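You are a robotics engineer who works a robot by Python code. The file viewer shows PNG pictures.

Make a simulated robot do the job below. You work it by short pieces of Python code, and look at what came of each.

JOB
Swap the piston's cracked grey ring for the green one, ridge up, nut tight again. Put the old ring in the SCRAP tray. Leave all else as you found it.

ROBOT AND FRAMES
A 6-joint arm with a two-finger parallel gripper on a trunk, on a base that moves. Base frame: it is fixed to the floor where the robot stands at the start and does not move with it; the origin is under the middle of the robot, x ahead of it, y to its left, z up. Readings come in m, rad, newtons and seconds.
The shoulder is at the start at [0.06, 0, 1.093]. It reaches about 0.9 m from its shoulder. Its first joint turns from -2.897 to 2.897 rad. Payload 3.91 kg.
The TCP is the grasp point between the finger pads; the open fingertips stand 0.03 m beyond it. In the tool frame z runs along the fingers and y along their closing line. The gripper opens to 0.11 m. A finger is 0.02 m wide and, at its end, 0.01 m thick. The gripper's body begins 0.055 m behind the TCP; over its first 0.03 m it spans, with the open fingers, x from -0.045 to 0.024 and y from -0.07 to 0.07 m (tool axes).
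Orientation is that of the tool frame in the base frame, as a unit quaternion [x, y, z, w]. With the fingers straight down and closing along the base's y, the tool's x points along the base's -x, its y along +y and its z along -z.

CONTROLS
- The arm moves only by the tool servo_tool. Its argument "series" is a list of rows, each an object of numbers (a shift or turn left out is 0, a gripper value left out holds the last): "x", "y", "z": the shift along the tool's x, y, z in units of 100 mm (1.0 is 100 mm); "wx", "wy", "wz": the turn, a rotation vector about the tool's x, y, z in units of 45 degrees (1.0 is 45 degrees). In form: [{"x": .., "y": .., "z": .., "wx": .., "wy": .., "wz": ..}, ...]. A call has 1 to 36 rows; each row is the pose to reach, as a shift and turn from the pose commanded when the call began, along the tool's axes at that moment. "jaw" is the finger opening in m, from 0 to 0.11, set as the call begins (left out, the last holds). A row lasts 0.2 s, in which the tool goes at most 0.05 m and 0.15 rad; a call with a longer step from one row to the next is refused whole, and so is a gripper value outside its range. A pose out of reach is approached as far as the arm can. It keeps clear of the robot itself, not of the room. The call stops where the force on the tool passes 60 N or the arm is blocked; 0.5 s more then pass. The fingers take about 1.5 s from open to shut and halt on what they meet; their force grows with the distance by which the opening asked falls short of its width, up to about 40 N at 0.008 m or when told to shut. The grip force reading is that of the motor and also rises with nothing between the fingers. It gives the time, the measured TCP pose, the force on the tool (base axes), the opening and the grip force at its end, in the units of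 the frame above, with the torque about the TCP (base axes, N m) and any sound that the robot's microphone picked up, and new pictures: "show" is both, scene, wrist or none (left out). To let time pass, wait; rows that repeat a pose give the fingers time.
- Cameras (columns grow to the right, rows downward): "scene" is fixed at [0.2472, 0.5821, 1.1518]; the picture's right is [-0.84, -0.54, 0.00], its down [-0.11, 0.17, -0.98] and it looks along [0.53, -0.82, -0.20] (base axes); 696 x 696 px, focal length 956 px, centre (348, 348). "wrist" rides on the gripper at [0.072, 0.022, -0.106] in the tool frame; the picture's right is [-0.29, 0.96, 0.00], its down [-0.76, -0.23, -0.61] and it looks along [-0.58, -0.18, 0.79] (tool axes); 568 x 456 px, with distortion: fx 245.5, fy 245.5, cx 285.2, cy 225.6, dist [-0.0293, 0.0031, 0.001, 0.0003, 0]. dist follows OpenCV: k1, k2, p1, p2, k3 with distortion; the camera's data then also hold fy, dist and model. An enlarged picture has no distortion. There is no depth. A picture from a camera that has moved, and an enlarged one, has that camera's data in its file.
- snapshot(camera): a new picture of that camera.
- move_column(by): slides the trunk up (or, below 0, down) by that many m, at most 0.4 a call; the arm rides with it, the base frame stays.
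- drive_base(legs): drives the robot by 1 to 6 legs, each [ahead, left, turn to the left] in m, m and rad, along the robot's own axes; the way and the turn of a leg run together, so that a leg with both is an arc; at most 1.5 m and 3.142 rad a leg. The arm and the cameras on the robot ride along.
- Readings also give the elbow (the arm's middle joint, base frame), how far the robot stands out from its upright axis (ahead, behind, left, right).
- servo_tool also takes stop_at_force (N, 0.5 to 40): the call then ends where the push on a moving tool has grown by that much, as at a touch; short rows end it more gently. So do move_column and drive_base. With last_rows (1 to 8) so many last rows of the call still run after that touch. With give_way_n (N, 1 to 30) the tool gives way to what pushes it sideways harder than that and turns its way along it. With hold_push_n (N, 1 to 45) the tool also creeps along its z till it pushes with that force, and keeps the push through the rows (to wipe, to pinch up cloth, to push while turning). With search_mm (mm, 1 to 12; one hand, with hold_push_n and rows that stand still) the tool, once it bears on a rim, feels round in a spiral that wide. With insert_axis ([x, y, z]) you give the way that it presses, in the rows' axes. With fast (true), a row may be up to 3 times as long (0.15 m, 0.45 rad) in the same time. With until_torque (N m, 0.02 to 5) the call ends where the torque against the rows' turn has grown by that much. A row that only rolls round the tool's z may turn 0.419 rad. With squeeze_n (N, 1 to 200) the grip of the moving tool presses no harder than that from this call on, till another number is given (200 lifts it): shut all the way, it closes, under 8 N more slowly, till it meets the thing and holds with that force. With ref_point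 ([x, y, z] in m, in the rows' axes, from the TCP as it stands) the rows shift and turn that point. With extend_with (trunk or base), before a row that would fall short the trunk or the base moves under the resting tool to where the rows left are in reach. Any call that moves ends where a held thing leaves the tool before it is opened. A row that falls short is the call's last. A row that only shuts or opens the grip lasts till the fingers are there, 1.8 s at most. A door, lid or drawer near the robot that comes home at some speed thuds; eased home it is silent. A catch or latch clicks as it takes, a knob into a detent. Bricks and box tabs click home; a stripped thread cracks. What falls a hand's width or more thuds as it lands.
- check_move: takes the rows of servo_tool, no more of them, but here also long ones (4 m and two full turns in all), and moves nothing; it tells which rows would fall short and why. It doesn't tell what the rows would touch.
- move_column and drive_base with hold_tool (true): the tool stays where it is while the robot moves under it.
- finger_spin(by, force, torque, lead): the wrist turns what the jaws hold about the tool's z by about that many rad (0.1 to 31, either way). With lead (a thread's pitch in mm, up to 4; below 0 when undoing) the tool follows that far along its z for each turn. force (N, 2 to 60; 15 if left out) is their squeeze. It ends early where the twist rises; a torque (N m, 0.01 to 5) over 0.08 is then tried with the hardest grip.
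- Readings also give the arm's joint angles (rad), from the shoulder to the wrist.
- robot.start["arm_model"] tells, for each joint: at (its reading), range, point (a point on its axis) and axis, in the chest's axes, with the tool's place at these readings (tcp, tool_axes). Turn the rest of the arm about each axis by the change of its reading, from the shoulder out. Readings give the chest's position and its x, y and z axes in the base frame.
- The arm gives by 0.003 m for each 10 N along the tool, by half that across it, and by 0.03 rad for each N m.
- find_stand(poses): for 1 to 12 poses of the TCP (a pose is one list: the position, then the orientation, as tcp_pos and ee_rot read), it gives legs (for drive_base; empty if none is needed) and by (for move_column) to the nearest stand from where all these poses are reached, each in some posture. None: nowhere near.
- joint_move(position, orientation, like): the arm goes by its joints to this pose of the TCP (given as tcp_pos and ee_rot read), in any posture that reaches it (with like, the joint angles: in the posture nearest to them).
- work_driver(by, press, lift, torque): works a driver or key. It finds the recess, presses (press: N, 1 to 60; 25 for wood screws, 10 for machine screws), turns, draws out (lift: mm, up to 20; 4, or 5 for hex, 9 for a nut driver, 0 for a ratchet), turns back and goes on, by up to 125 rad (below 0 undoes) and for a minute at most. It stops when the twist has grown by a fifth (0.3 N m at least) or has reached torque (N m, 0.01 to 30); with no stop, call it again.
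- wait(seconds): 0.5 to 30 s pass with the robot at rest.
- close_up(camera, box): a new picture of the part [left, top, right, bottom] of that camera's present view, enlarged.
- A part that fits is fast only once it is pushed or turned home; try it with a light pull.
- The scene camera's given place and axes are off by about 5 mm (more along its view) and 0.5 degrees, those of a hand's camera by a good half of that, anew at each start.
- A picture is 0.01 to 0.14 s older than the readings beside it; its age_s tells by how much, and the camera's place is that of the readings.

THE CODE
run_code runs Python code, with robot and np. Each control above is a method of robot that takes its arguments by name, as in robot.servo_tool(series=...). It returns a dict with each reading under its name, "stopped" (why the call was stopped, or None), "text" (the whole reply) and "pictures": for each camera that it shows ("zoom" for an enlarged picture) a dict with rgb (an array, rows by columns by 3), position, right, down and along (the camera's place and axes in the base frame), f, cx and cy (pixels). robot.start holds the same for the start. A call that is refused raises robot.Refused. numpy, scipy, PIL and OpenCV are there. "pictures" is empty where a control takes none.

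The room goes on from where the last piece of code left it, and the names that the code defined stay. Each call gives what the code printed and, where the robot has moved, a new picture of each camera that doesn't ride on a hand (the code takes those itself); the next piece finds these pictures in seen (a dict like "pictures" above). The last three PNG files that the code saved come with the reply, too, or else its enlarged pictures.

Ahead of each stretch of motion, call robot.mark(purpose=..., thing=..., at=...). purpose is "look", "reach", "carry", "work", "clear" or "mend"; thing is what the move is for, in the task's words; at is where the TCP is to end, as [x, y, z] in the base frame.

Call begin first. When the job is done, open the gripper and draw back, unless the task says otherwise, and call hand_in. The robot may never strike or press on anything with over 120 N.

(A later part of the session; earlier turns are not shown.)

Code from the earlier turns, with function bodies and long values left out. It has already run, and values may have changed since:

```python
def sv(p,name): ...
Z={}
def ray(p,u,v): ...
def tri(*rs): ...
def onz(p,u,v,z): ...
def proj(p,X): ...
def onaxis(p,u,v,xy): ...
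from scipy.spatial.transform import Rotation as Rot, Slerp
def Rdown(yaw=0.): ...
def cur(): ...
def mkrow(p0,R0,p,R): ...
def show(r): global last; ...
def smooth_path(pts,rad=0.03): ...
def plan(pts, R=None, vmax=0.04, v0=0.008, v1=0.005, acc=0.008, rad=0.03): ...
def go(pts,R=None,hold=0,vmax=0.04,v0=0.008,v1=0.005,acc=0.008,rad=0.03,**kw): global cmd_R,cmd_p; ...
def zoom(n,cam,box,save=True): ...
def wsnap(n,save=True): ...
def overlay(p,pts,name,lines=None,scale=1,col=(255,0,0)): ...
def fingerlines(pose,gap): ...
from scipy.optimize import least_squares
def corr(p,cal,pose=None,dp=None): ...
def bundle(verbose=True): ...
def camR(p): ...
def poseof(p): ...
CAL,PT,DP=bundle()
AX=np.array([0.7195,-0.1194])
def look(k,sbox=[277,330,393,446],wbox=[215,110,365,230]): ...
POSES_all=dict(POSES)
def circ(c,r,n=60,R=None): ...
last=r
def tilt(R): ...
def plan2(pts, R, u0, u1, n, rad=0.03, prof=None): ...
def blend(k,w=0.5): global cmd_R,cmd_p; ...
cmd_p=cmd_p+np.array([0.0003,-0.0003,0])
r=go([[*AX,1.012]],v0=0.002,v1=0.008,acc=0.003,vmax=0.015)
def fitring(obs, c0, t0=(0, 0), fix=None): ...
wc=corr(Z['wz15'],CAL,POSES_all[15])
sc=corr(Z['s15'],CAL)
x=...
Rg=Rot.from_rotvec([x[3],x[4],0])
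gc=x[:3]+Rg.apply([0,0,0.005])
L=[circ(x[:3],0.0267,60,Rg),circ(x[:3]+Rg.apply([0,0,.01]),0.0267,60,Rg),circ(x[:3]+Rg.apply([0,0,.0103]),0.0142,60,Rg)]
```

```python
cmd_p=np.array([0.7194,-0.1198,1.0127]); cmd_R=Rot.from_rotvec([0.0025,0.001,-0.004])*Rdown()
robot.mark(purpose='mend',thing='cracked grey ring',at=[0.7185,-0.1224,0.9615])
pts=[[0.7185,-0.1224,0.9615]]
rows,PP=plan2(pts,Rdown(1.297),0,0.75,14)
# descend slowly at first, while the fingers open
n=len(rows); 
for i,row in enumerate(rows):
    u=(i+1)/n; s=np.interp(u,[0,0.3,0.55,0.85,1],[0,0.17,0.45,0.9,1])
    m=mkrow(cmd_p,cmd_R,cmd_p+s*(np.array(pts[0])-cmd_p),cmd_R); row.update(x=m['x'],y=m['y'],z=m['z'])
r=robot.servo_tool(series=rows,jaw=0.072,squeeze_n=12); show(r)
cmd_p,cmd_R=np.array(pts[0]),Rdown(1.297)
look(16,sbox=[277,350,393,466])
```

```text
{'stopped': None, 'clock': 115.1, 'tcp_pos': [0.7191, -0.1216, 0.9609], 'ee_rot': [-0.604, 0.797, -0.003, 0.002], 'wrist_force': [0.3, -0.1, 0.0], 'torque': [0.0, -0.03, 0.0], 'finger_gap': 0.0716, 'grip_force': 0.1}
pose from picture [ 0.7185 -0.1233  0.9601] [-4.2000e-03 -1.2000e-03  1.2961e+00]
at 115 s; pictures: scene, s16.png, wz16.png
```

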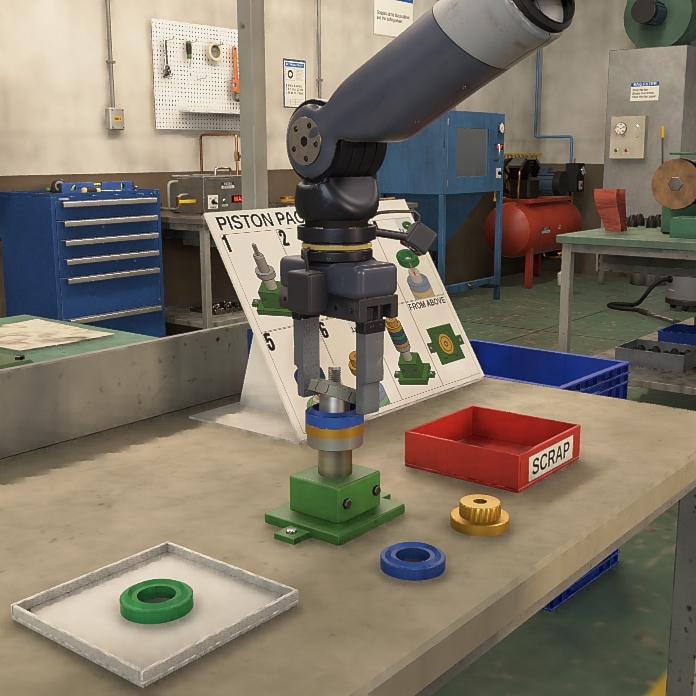

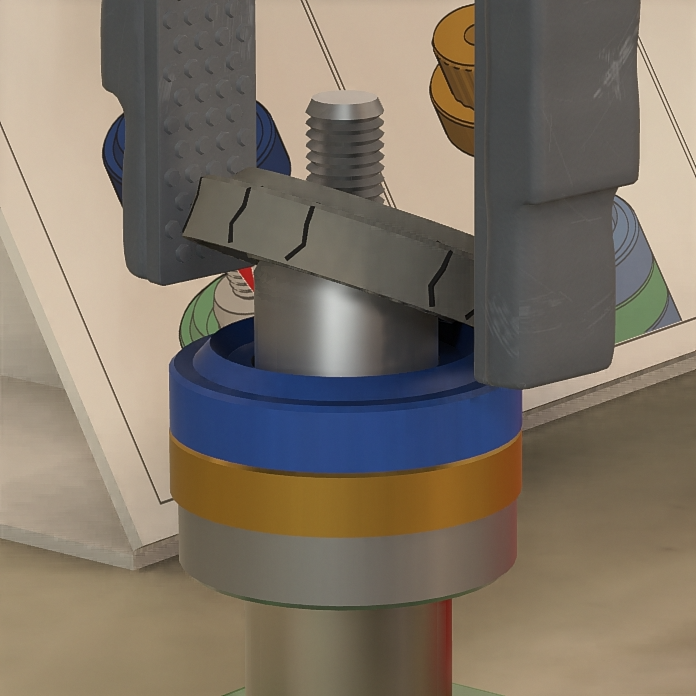

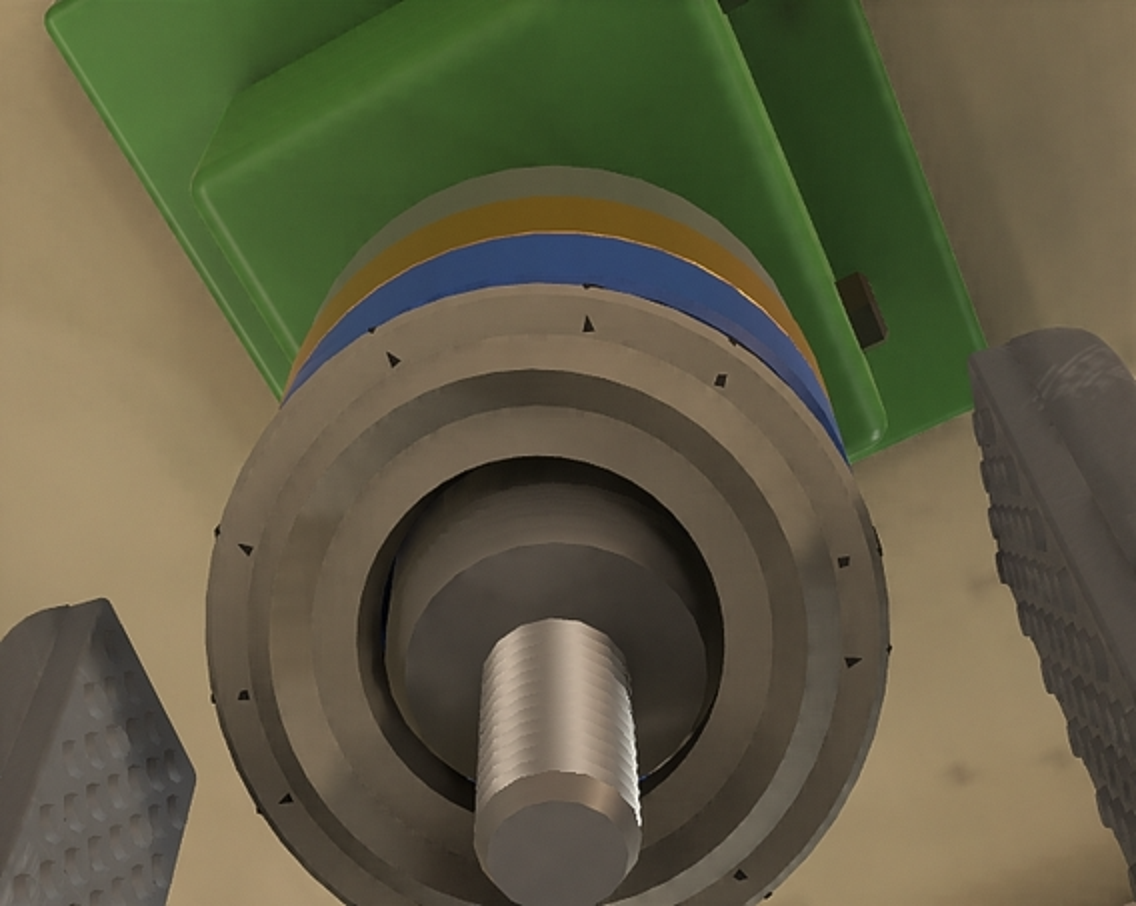

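```python
r=robot.servo_tool(series=[{}],jaw=0.044,squeeze_n=12); show(r)
zoom('wz17','wrist',[215,110,365,230])
robot.mark(purpose='carry',thing='cracked grey ring',at=[0.664,-0.348,0.86])
r=go([[0.7188,-0.1218,1.012]],v0=0.003,v1=0.005,acc=0.003,vmax=0.005,stop_at_force=15)
look(18,sbox=[277,310,393,426])
```

```text
{'stopped': None, 'clock': 116.9, 'tcp_pos': [0.7183, -0.1227, 0.9609], 'ee_rot': [-0.604, 0.797, -0.003, -0.001], 'wrist_force': [0.6, -1.9, 1.8], 'torque': [-0.04, -0.02, -0.05], 'finger_gap': 0.0516, 'grip_force': 10.6}
{'stopped': None, 'clock': 119.6, 'tcp_pos': [0.7186, -0.1214, 1.0123], 'ee_rot': [-0.604, 0.797, -0.001, 0.0], 'wrist_force': [0.1, 0.3, -0.3], 'torque': [0.01, 0.0, 0.0], 'finger_gap': 0.0443, 'grip_force': 2.1}
rows 11 meas-cmd mm [-0.2  0.4  0.3] rot [-0.0016 -0.0012  0.    ]
pose from picture [ 0.7203 -0.1228  1.0124] [-1.9000e-03  4.0000e-04  1.2938e+00]
at 120 s; pictures: scene, wz17.png, s18.png, wz18.png
```

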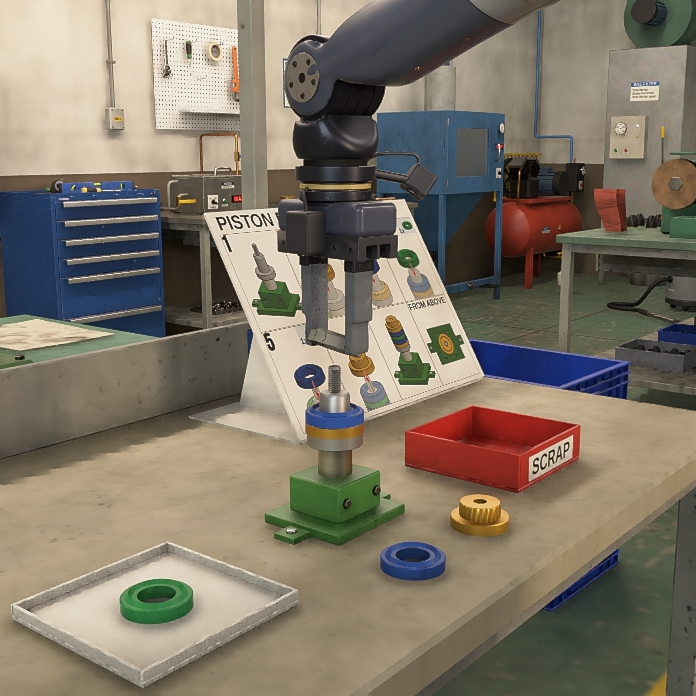

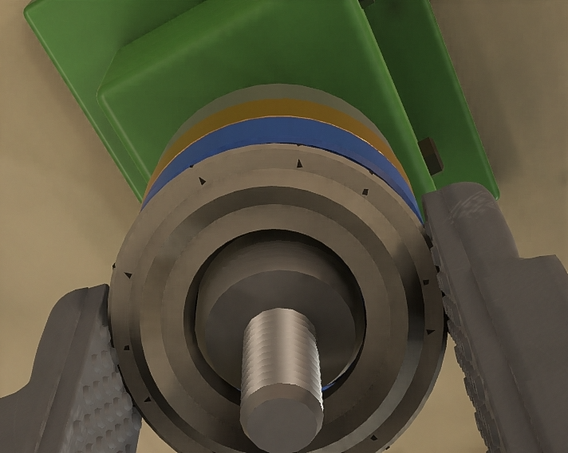

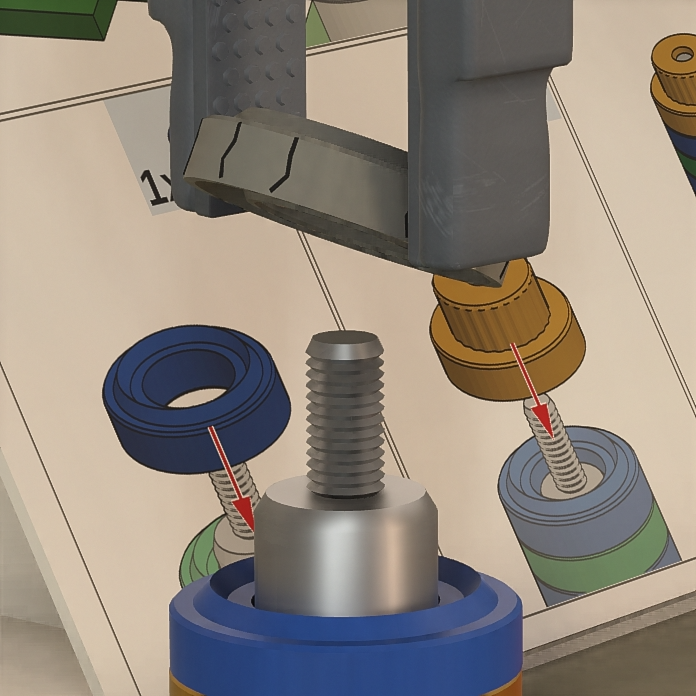

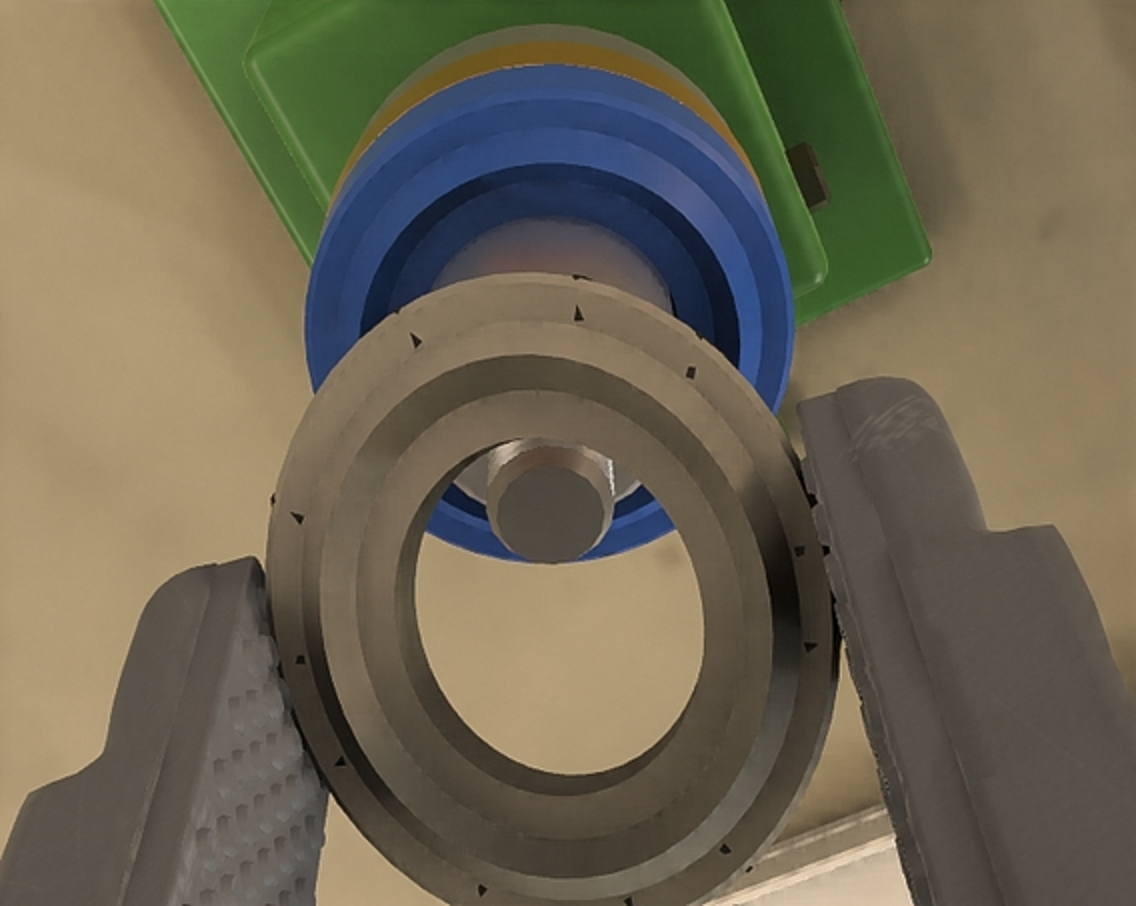

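```python
SCR=np.array([0.664,-0.348])
r=go([[*SCR,1.012],[*SCR,0.862]],R=Rdown(0.2),rad=0.12,v0=0.006,v1=0.003,acc=0.006)
zoom('wz19','wrist',[180,90,400,266])
if not r['stopped']:
    robot.mark(purpose='clear',thing='cracked grey ring',at=[*SCR,0.862])
    r=robot.servo_tool(series=[{}],jaw=0.068); show(r)
zoom('wz20','wrist',[180,90,400,266]); POSES_all[20]=poseof(Z['wz20']); print(POSES_all[20][0],tilt(POSES_all[20][1]))
zoom('s20','scene',[277,350,393,466])
```

```text
{'stopped': None, 'clock': 122.7, 'tcp_pos': [0.6637, -0.3506, 0.8616], 'ee_rot': [-0.101, 0.995, 0.0, -0.001], 'wrist_force': [2.4, -0.2, 0.8], 'torque': [0.0, -0.04, 0.0], 'finger_gap': 0.0446, 'grip_force': 2.9}
rows 14 meas-cmd mm [-0.3 -2.6 -0.4] rot [-0.0002  0.002   0.0023]
{'stopped': None, 'clock': 123.5, 'tcp_pos': [0.664, -0.3488, 0.8619], 'ee_rot': [-0.101, 0.995, 0.0, -0.001], 'wrist_force': [0.2, -0.6, 0.5], 'torque': [0.01, -0.01, 0.01], 'finger_gap': 0.0674, 'grip_force': 0.0}
[ 0.66364698 -0.35004907  0.85954161] [0.00406127 0.00367307 0.        ]
at 124 s; pictures: scene, wz19.png, wz20.png, s20.png
```

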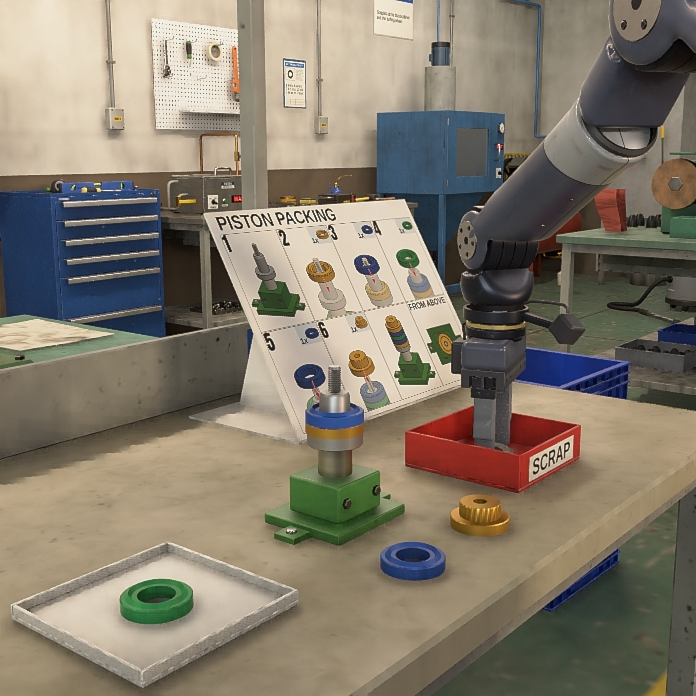

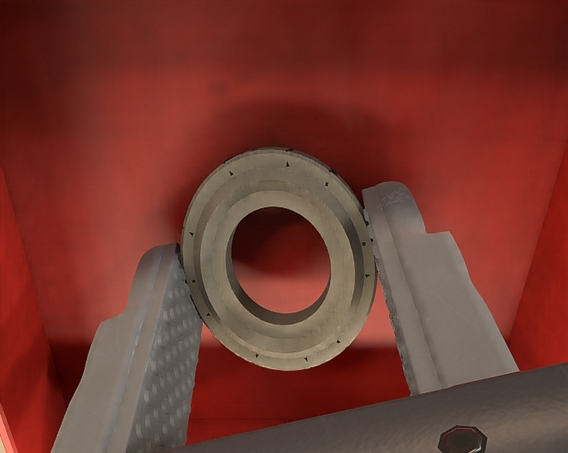

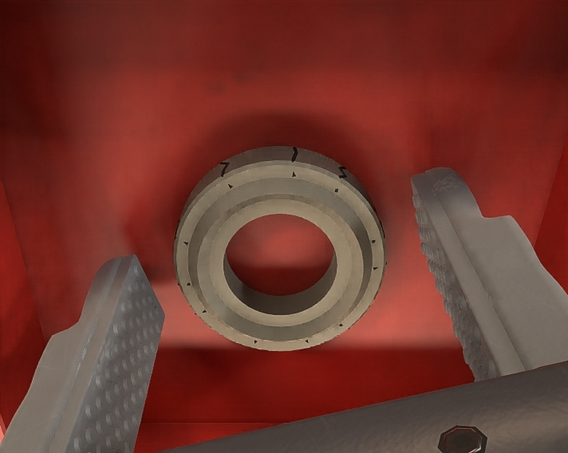

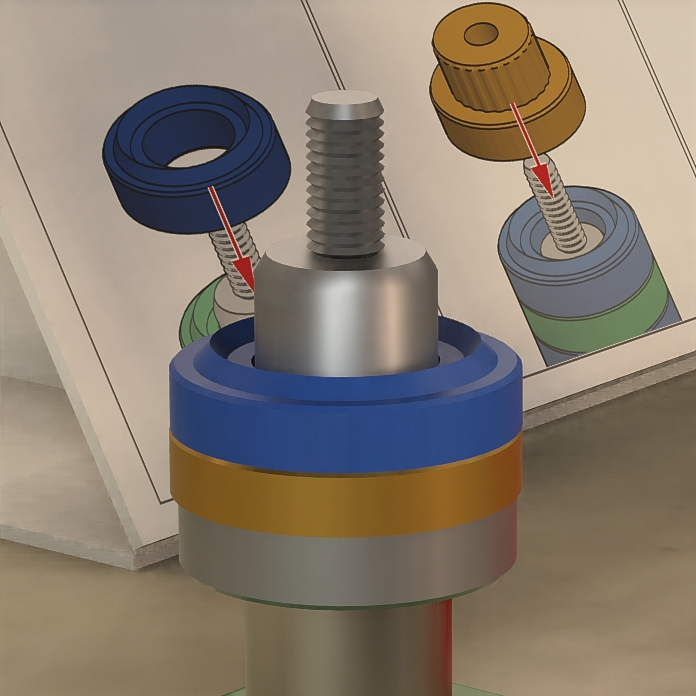

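```python
cmd_p=np.array([0.6639,-0.3486,0.8615]); cmd_R=Rot.from_rotvec([0.001,0.001,0.001])*Rdown(0.2)
GR=np.array([0.7287,0.1074])
robot.mark(purpose='reach',thing='green ring',at=[*GR,0.8545])
r=go([[*SCR,1.03],[*GR,1.03],[*GR,0.872]],R=Rdown(),rad=0.13,vmax=0.048,v1=0.004,acc=0.008)
look(21,sbox=[90,510,230,650])
```

```text
{'stopped': None, 'clock': 127.7, 'tcp_pos': [0.7277, 0.1106, 0.8701], 'ee_rot': [0.0, 1.0, -0.002, 0.0], 'wrist_force': [0.4, 0.5, -0.1], 'torque': [0.03, 0.01, -0.01], 'finger_gap': 0.0674, 'grip_force': 0.0}
rows 19 meas-cmd mm [-1.   3.2 -1.9] rot [-0.004  0.     0.   ]
pose from picture [0.7276 0.1097 0.8705] [-0.0015 -0.0013 -0.0018]
at 128 s; pictures: scene, s21.png, wz21.png
```

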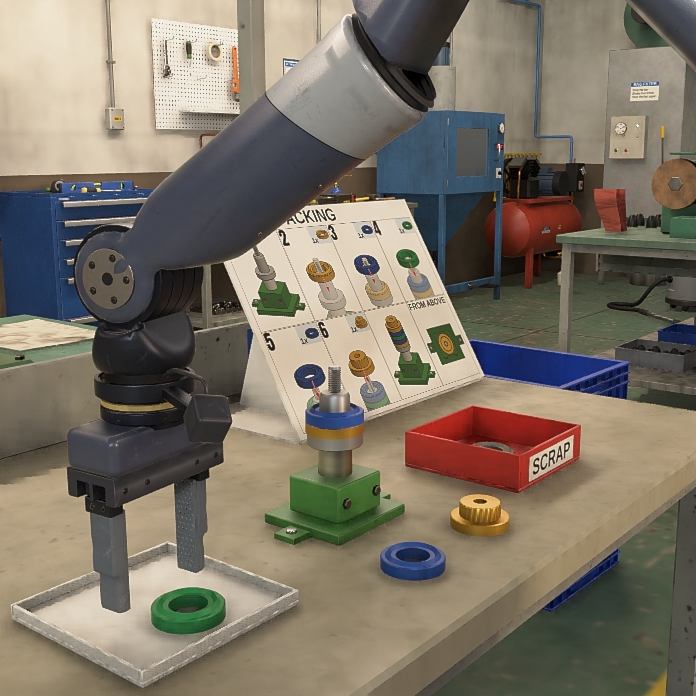

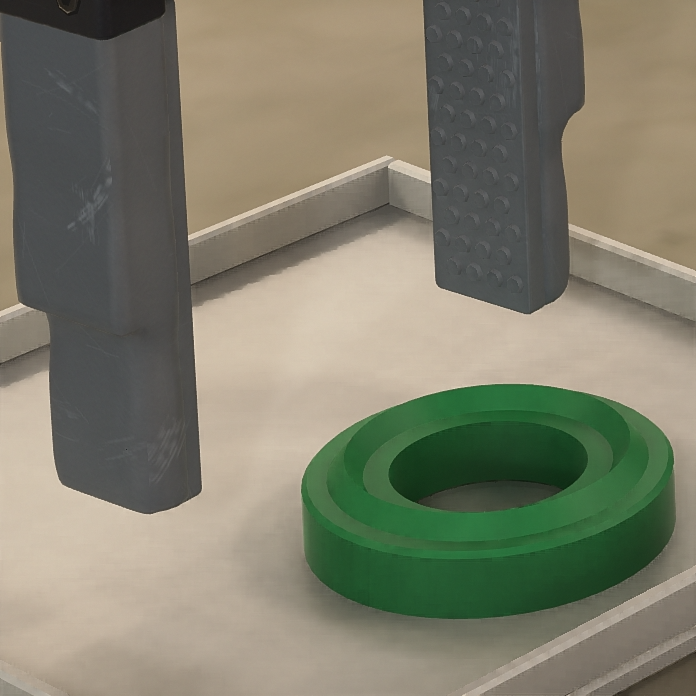

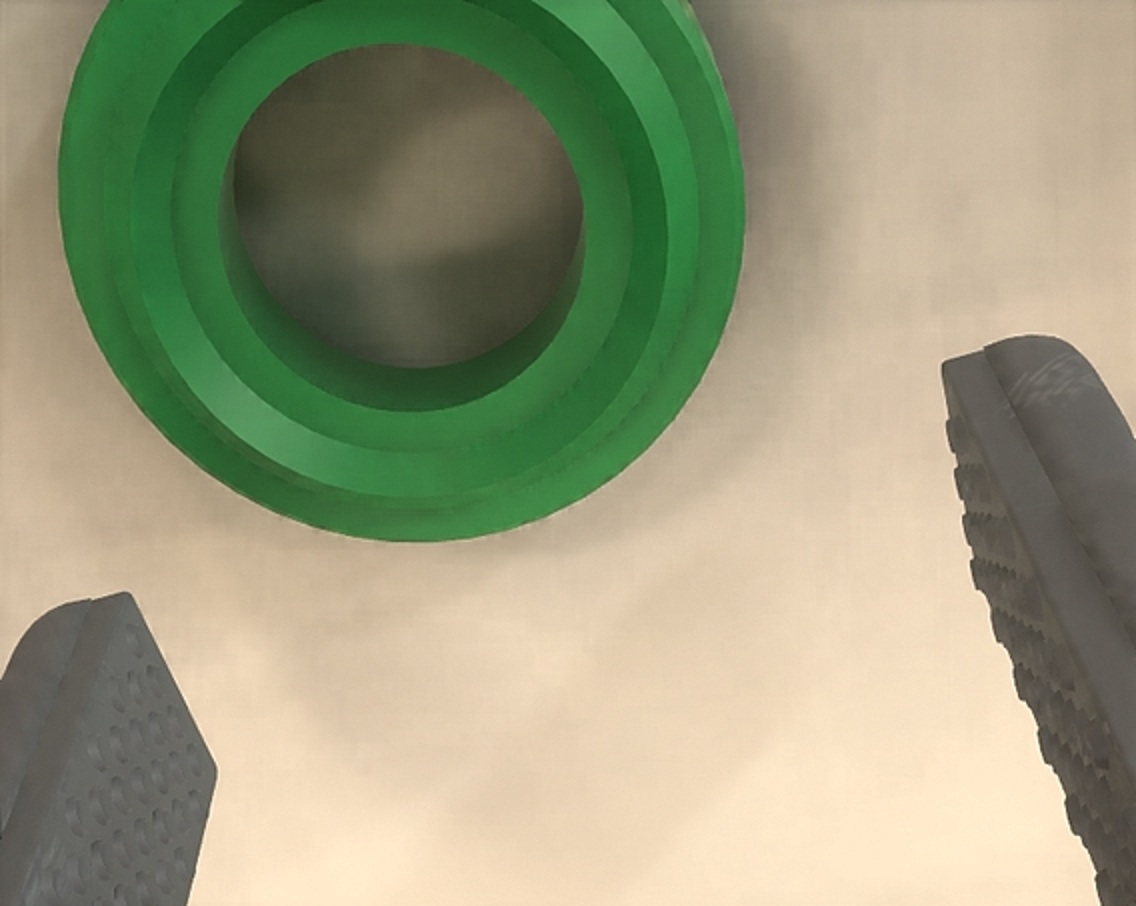

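```python
print(last['text'])
wc=corr(Z['wz21'],CAL,POSES_all[21]); sc=corr(Z['s21'],CAL)
x=fitring([(wc,0.0142,0.0103,np.array([(218,210),(393,43),(585,232),(410,411),(268,92),(530,98),(533,360),(272,352)])/2),
 (sc,0.0142,0.0103,[(388,474),(588,459),(500,422),(478,511)])],[0.70,0.107,0.824],fix=lambda x:[x[3]*300,x[4]*300])
print(x.round(4)); print(tri(ray(wc,401.5/2,227/2),ray(sc,488,466.5)))
L=[circ(x[:3],0.0267),circ(x[:3]+[0,0,.01],0.0267),circ(x[:3]+[0,0,.0103],0.0142)]+fingerlines(POSES_all[21],0.069)
overlay(sc,None,'o1.png',L);overlay(wc,None,'o2.png',L,2)
wsnap('w21')
```

```text
clock: 127.7
tcp_pos: [0.7277, 0.1106, 0.8701]
ee_rot: [0.0, 1.0, -0.002, 0.0]
wrist_force: [0.4, 0.5, -0.1]
torque: [0.03, 0.01, -0.01]
finger_gap: 0.0674
grip_force: 0.0
joint angles: [-0.204, 1.058, 0.0, 1.138, -0.003, 0.942, 0.204]
elbow: [0.4748, 0.0574, 1.2988]
joints allow a turn about the tool's z of: [2.793, -3.142]
trunk travel left (down, up): [-0.533, 0.057]
robot x, y, heading: [0.1233, -0.0007, -0.003]
stands out: [0.658, 0.296, 0.296, 0.296]
chest position: [0.1219, -0.0005, 1.0931]
chest axes: [[1.0, -0.0052, -0.0012], [0.0052, 1.0, -0.0007], [0.0012, 0.0007, 1.0]]
rms mm 0.16
[ 0.6982  0.1064  0.8246 -0.     -0.    ]
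(array([0.6977, 0.1068, 0.8351]), [0.0004, 0.0004])
at 128 s; pictures: o1.png, o2.png, w21.png
```

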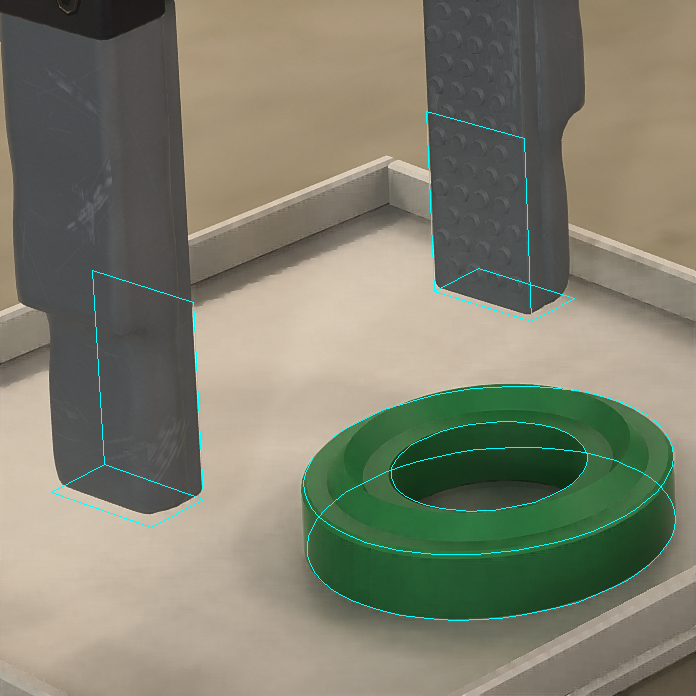

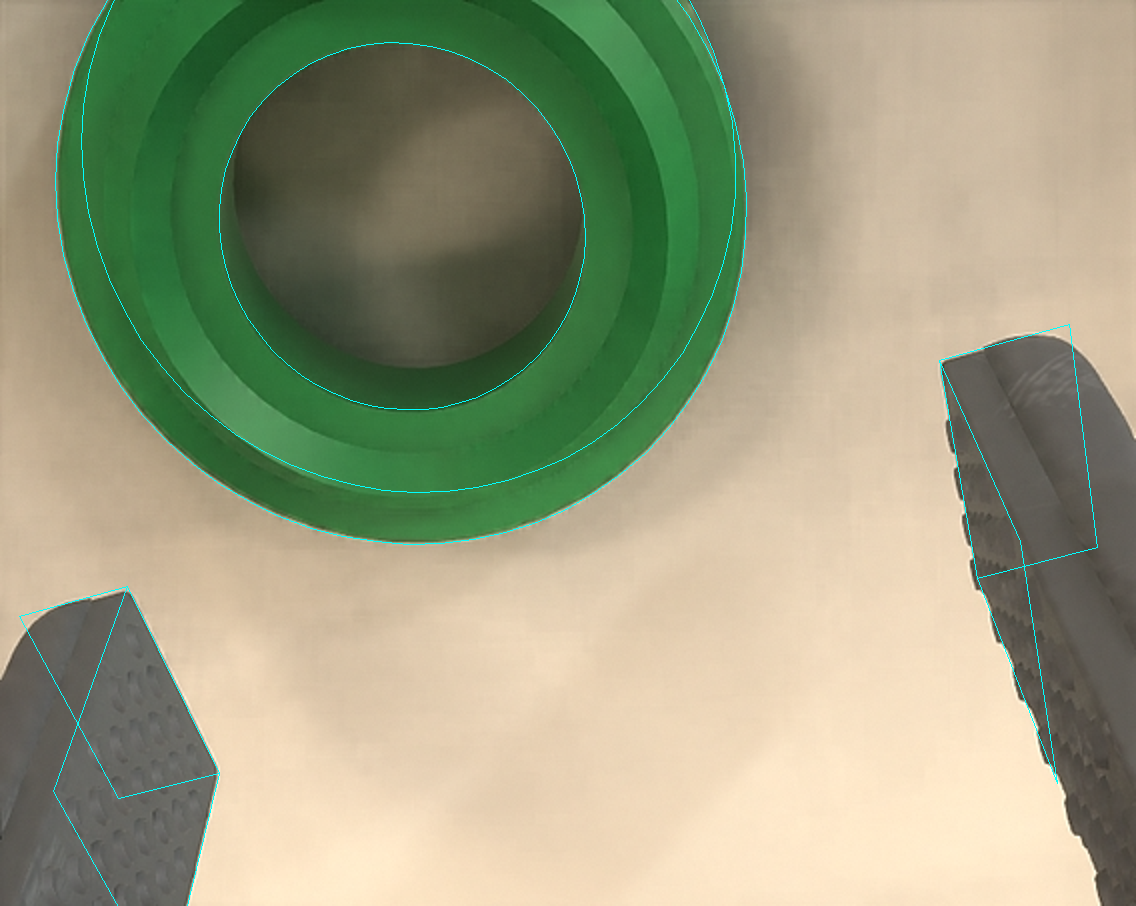

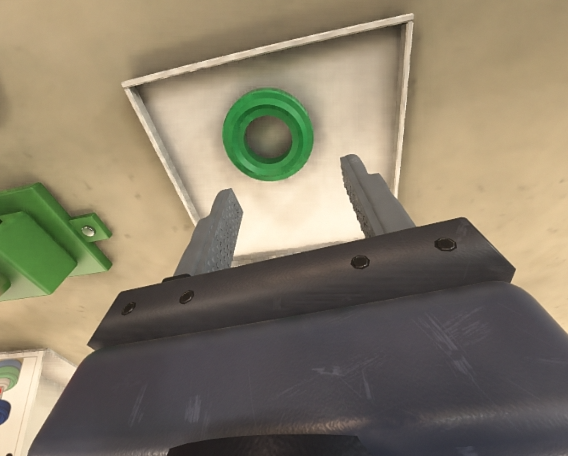

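```python
blend(21,0.7)
GR=np.array([0.698,0.1065])
robot.mark(purpose='reach',thing='green ring',at=[*GR,0.856])
r=go([[0.702,0.1065,0.868],[*GR,0.8562]],R=Rdown(),rad=0.015,vmax=0.015,v0=0.005,v1=0.002,acc=0.004)
look(22,sbox=[120,520,260,660])
```

```text
{'stopped': None, 'clock': 129.2, 'tcp_pos': [0.699, 0.1059, 0.8571], 'ee_rot': [0.0, 1.0, -0.002, 0.0], 'wrist_force': [-0.1, -0.5, -0.5], 'torque': [0.01, -0.01, 0.04], 'finger_gap': 0.0674, 'grip_force': 0.0}
rows 5 meas-cmd mm [ 1.  -0.6  0.9] rot [-0.004  0.     0.   ]
pose from picture [0.6983 0.105  0.8568] [-0.0017 -0.0015 -0.0034]
at 129 s; pictures: scene, s22.png, wz22.png
```

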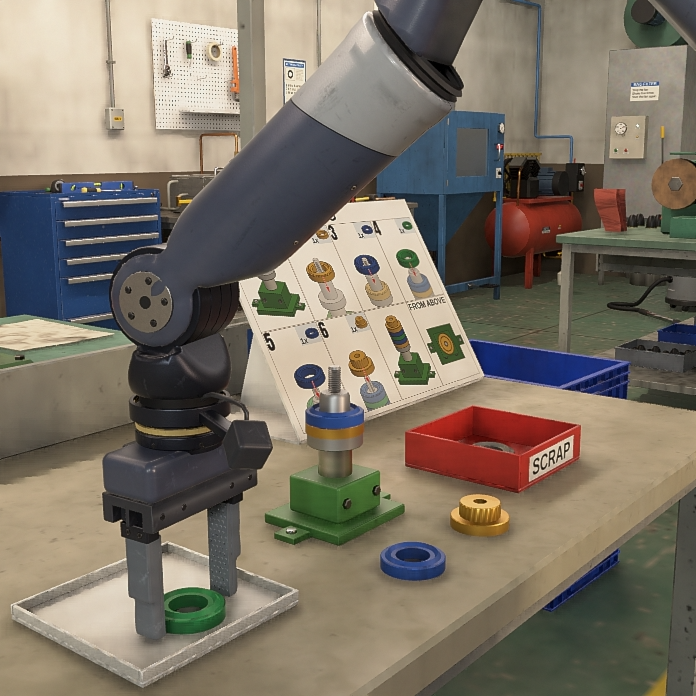

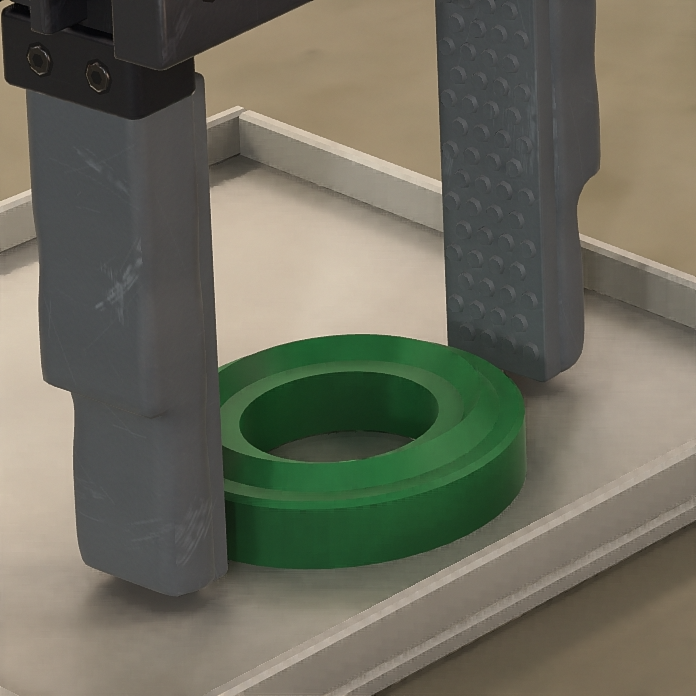

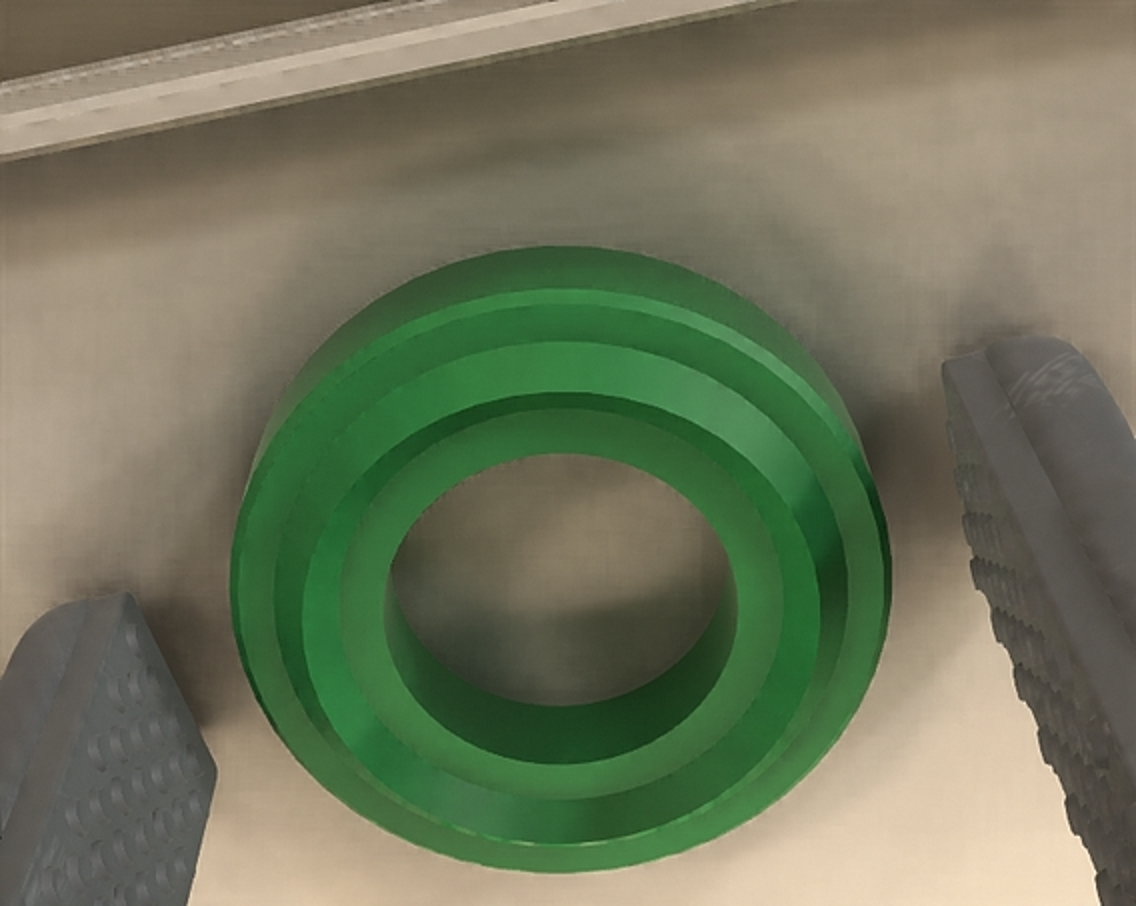

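```python
r=go([[0.6977,0.1068,0.8552]],jaw=0.0495,squeeze_n=8)
look(23,sbox=[120,520,260,660])
```

```text
{'stopped': None, 'clock': 130.3, 'tcp_pos': [0.6978, 0.1063, 0.8568], 'ee_rot': [0.0, 1.0, -0.002, 0.001], 'wrist_force': [-0.2, -0.4, 1.6], 'torque': [0.04, 0.01, 0.01], 'finger_gap': 0.0526, 'grip_force': 2.7}
rows 1 meas-cmd mm [ 0.1 -0.5  1.6] rot [-0.004 -0.002  0.   ]
pose from picture [0.6991 0.1065 0.8567] [ 0.0009 -0.0026 -0.0031]
at 130 s; pictures: scene, s23.png, wz23.png
```

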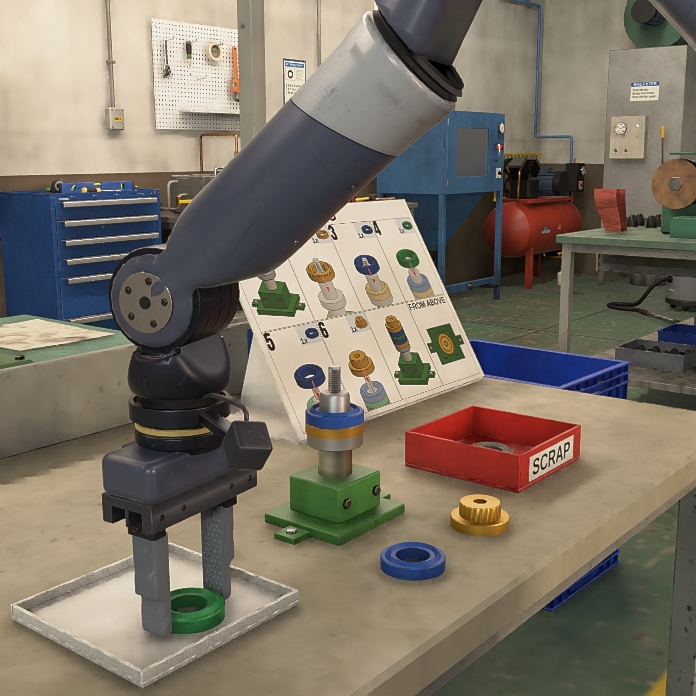

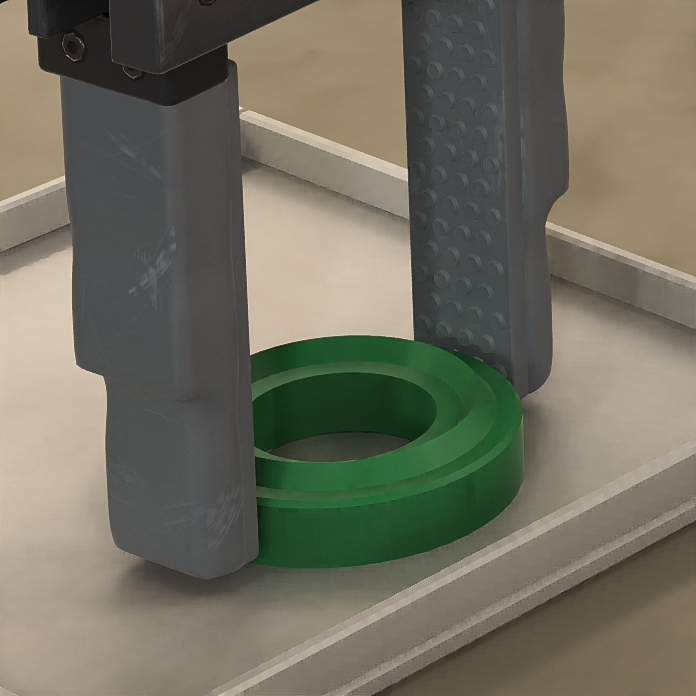

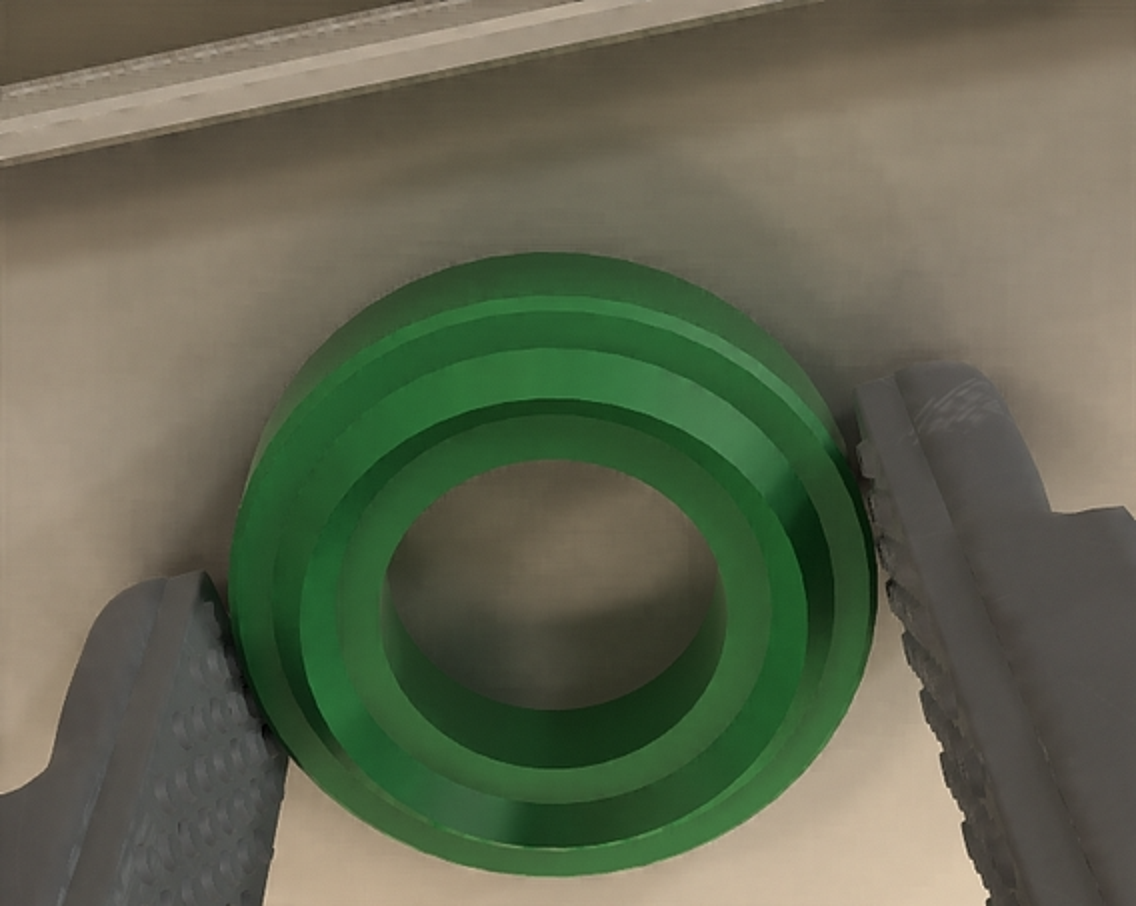

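```python
cmd_p=cmd_p+np.array([0.0004,-0.0005,0.0007])
robot.mark(purpose='carry',thing='green ring',at=[*AX,0.958])
r=go([[*GR,1.035],[*AX,1.035],[*AX,1.005]],R=Rdown(),rad=[0.12,0.026],vmax=0.035,v0=0.004,v1=0.003,acc=0.005)
look(24,sbox=[277,320,393,436])
```

```text
{'stopped': 'stopped in row 2: the held thing left the tool; the commanded pose is now the measured one', 'clock': 131.0, 'tcp_pos': [0.6984, 0.1054, 0.871], 'ee_rot': [0.0, 1.0, -0.002, 0.0], 'wrist_force': [-0.8, 0.3, -0.3], 'torque': [0.02, -0.03, 0.01], 'finger_gap': 0.0488, 'grip_force': 1.3}
clock: 131.0
tcp_pos: [0.6984, 0.1054, 0.871]
ee_rot: [0.0, 1.0, -0.002, 0.0]
wrist_force: [-0.8, 0.3, -0.3]
torque: [0.02, -0.03, 0.01]
finger_gap: 0.0488
grip_force: 1.3
joint angles: [-0.208, 0.997, 0.0, 1.272, -0.005, 0.869, 0.208]
elbow: [0.4654, 0.0604, 1.3164]
joints allow a turn about the tool's z of: [2.793, -3.142]
trunk travel left (down, up): [-0.533, 0.057]
robot x, y, heading: [0.1233, -0.0007, -0.003]
stands out: [0.629, 0.296, 0.296, 0.296]
chest position: [0.1217, -0.0005, 1.0931]
chest axes: [[1.0, -0.0052, -0.001], [0.0052, 1.0, -0.0007], [0.001, 0.0007, 1.0]]
stopped in row 2: the held thing left the tool; the commanded pose is now the measured one
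rows 17 meas-cmd mm [0. 0. 0.] rot [0. 0. 0.]
pose from picture [0.6989 0.1058 0.8702] [ 0.0011 -0.003  -0.0022]
at 131 s; pictures: scene, s24.png, wz24.png
```

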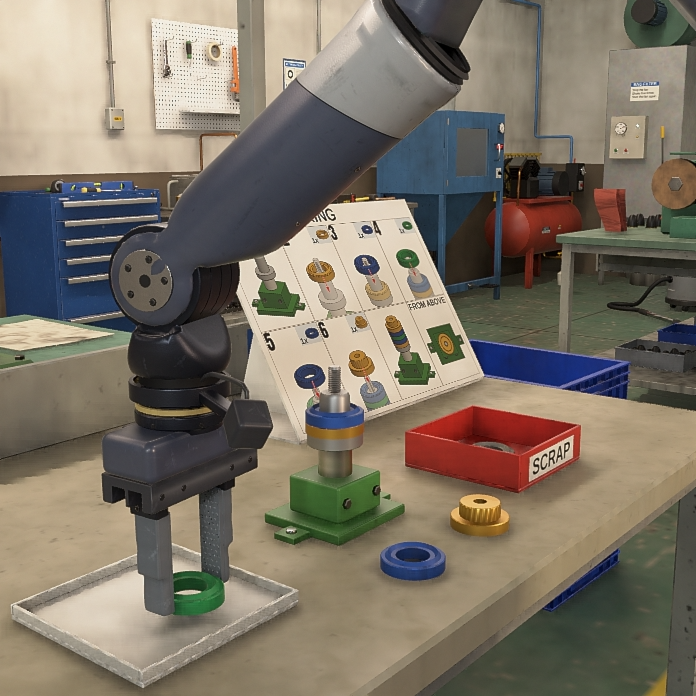

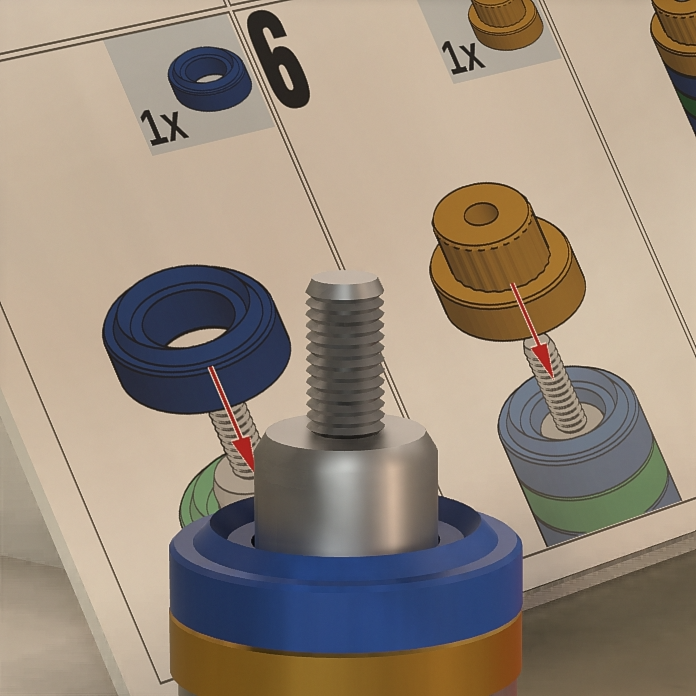

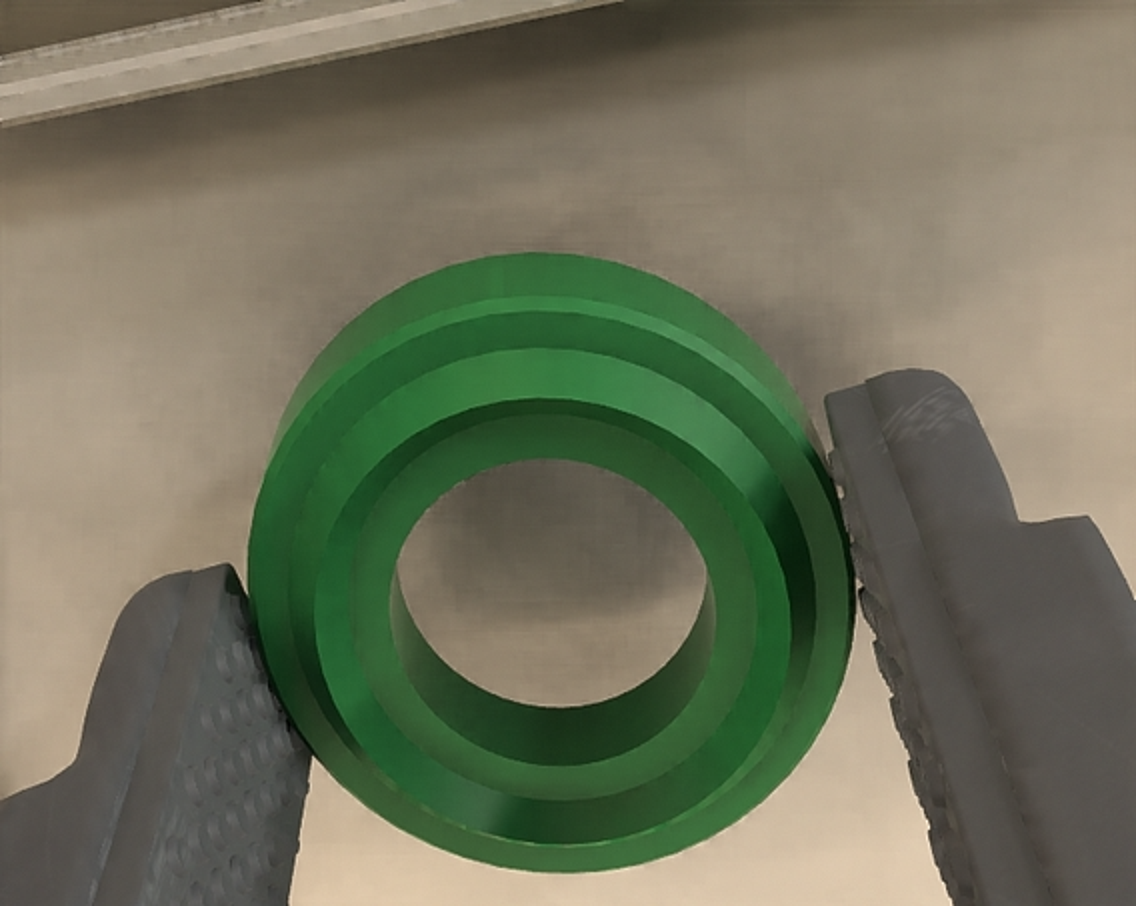

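```python
cmd_p=np.array([0.6986,0.1057,0.8706]); cmd_R=Rot.from_rotvec([-0.002,-0.0015,-0.001])*Rdown()
r=go([[*cmd_p[:2],1.035],[*AX,1.035],[*AX,1.005]],R=Rdown(),rad=[0.11,0.026],vmax=0.035,v0=0.005,v1=0.003,acc=0.005)
look(25,sbox=[277,320,393,436])
```

```text
{'stopped': None, 'clock': 134.9, 'tcp_pos': [0.7187, -0.1187, 1.0064], 'ee_rot': [0.0, 1.0, -0.002, 0.0], 'wrist_force': [-0.5, -0.1, -0.8], 'torque': [-0.01, 0.0, 0.01], 'finger_gap': 0.0488, 'grip_force': 1.2}
rows 17 meas-cmd mm [-0.8  0.7  1.4] rot [-0.004  0.     0.   ]
pose from picture [ 0.7186 -0.1194  1.0057] [ 0.0002 -0.0015 -0.0041]
at 135 s; pictures: scene, s25.png, wz25.png
```

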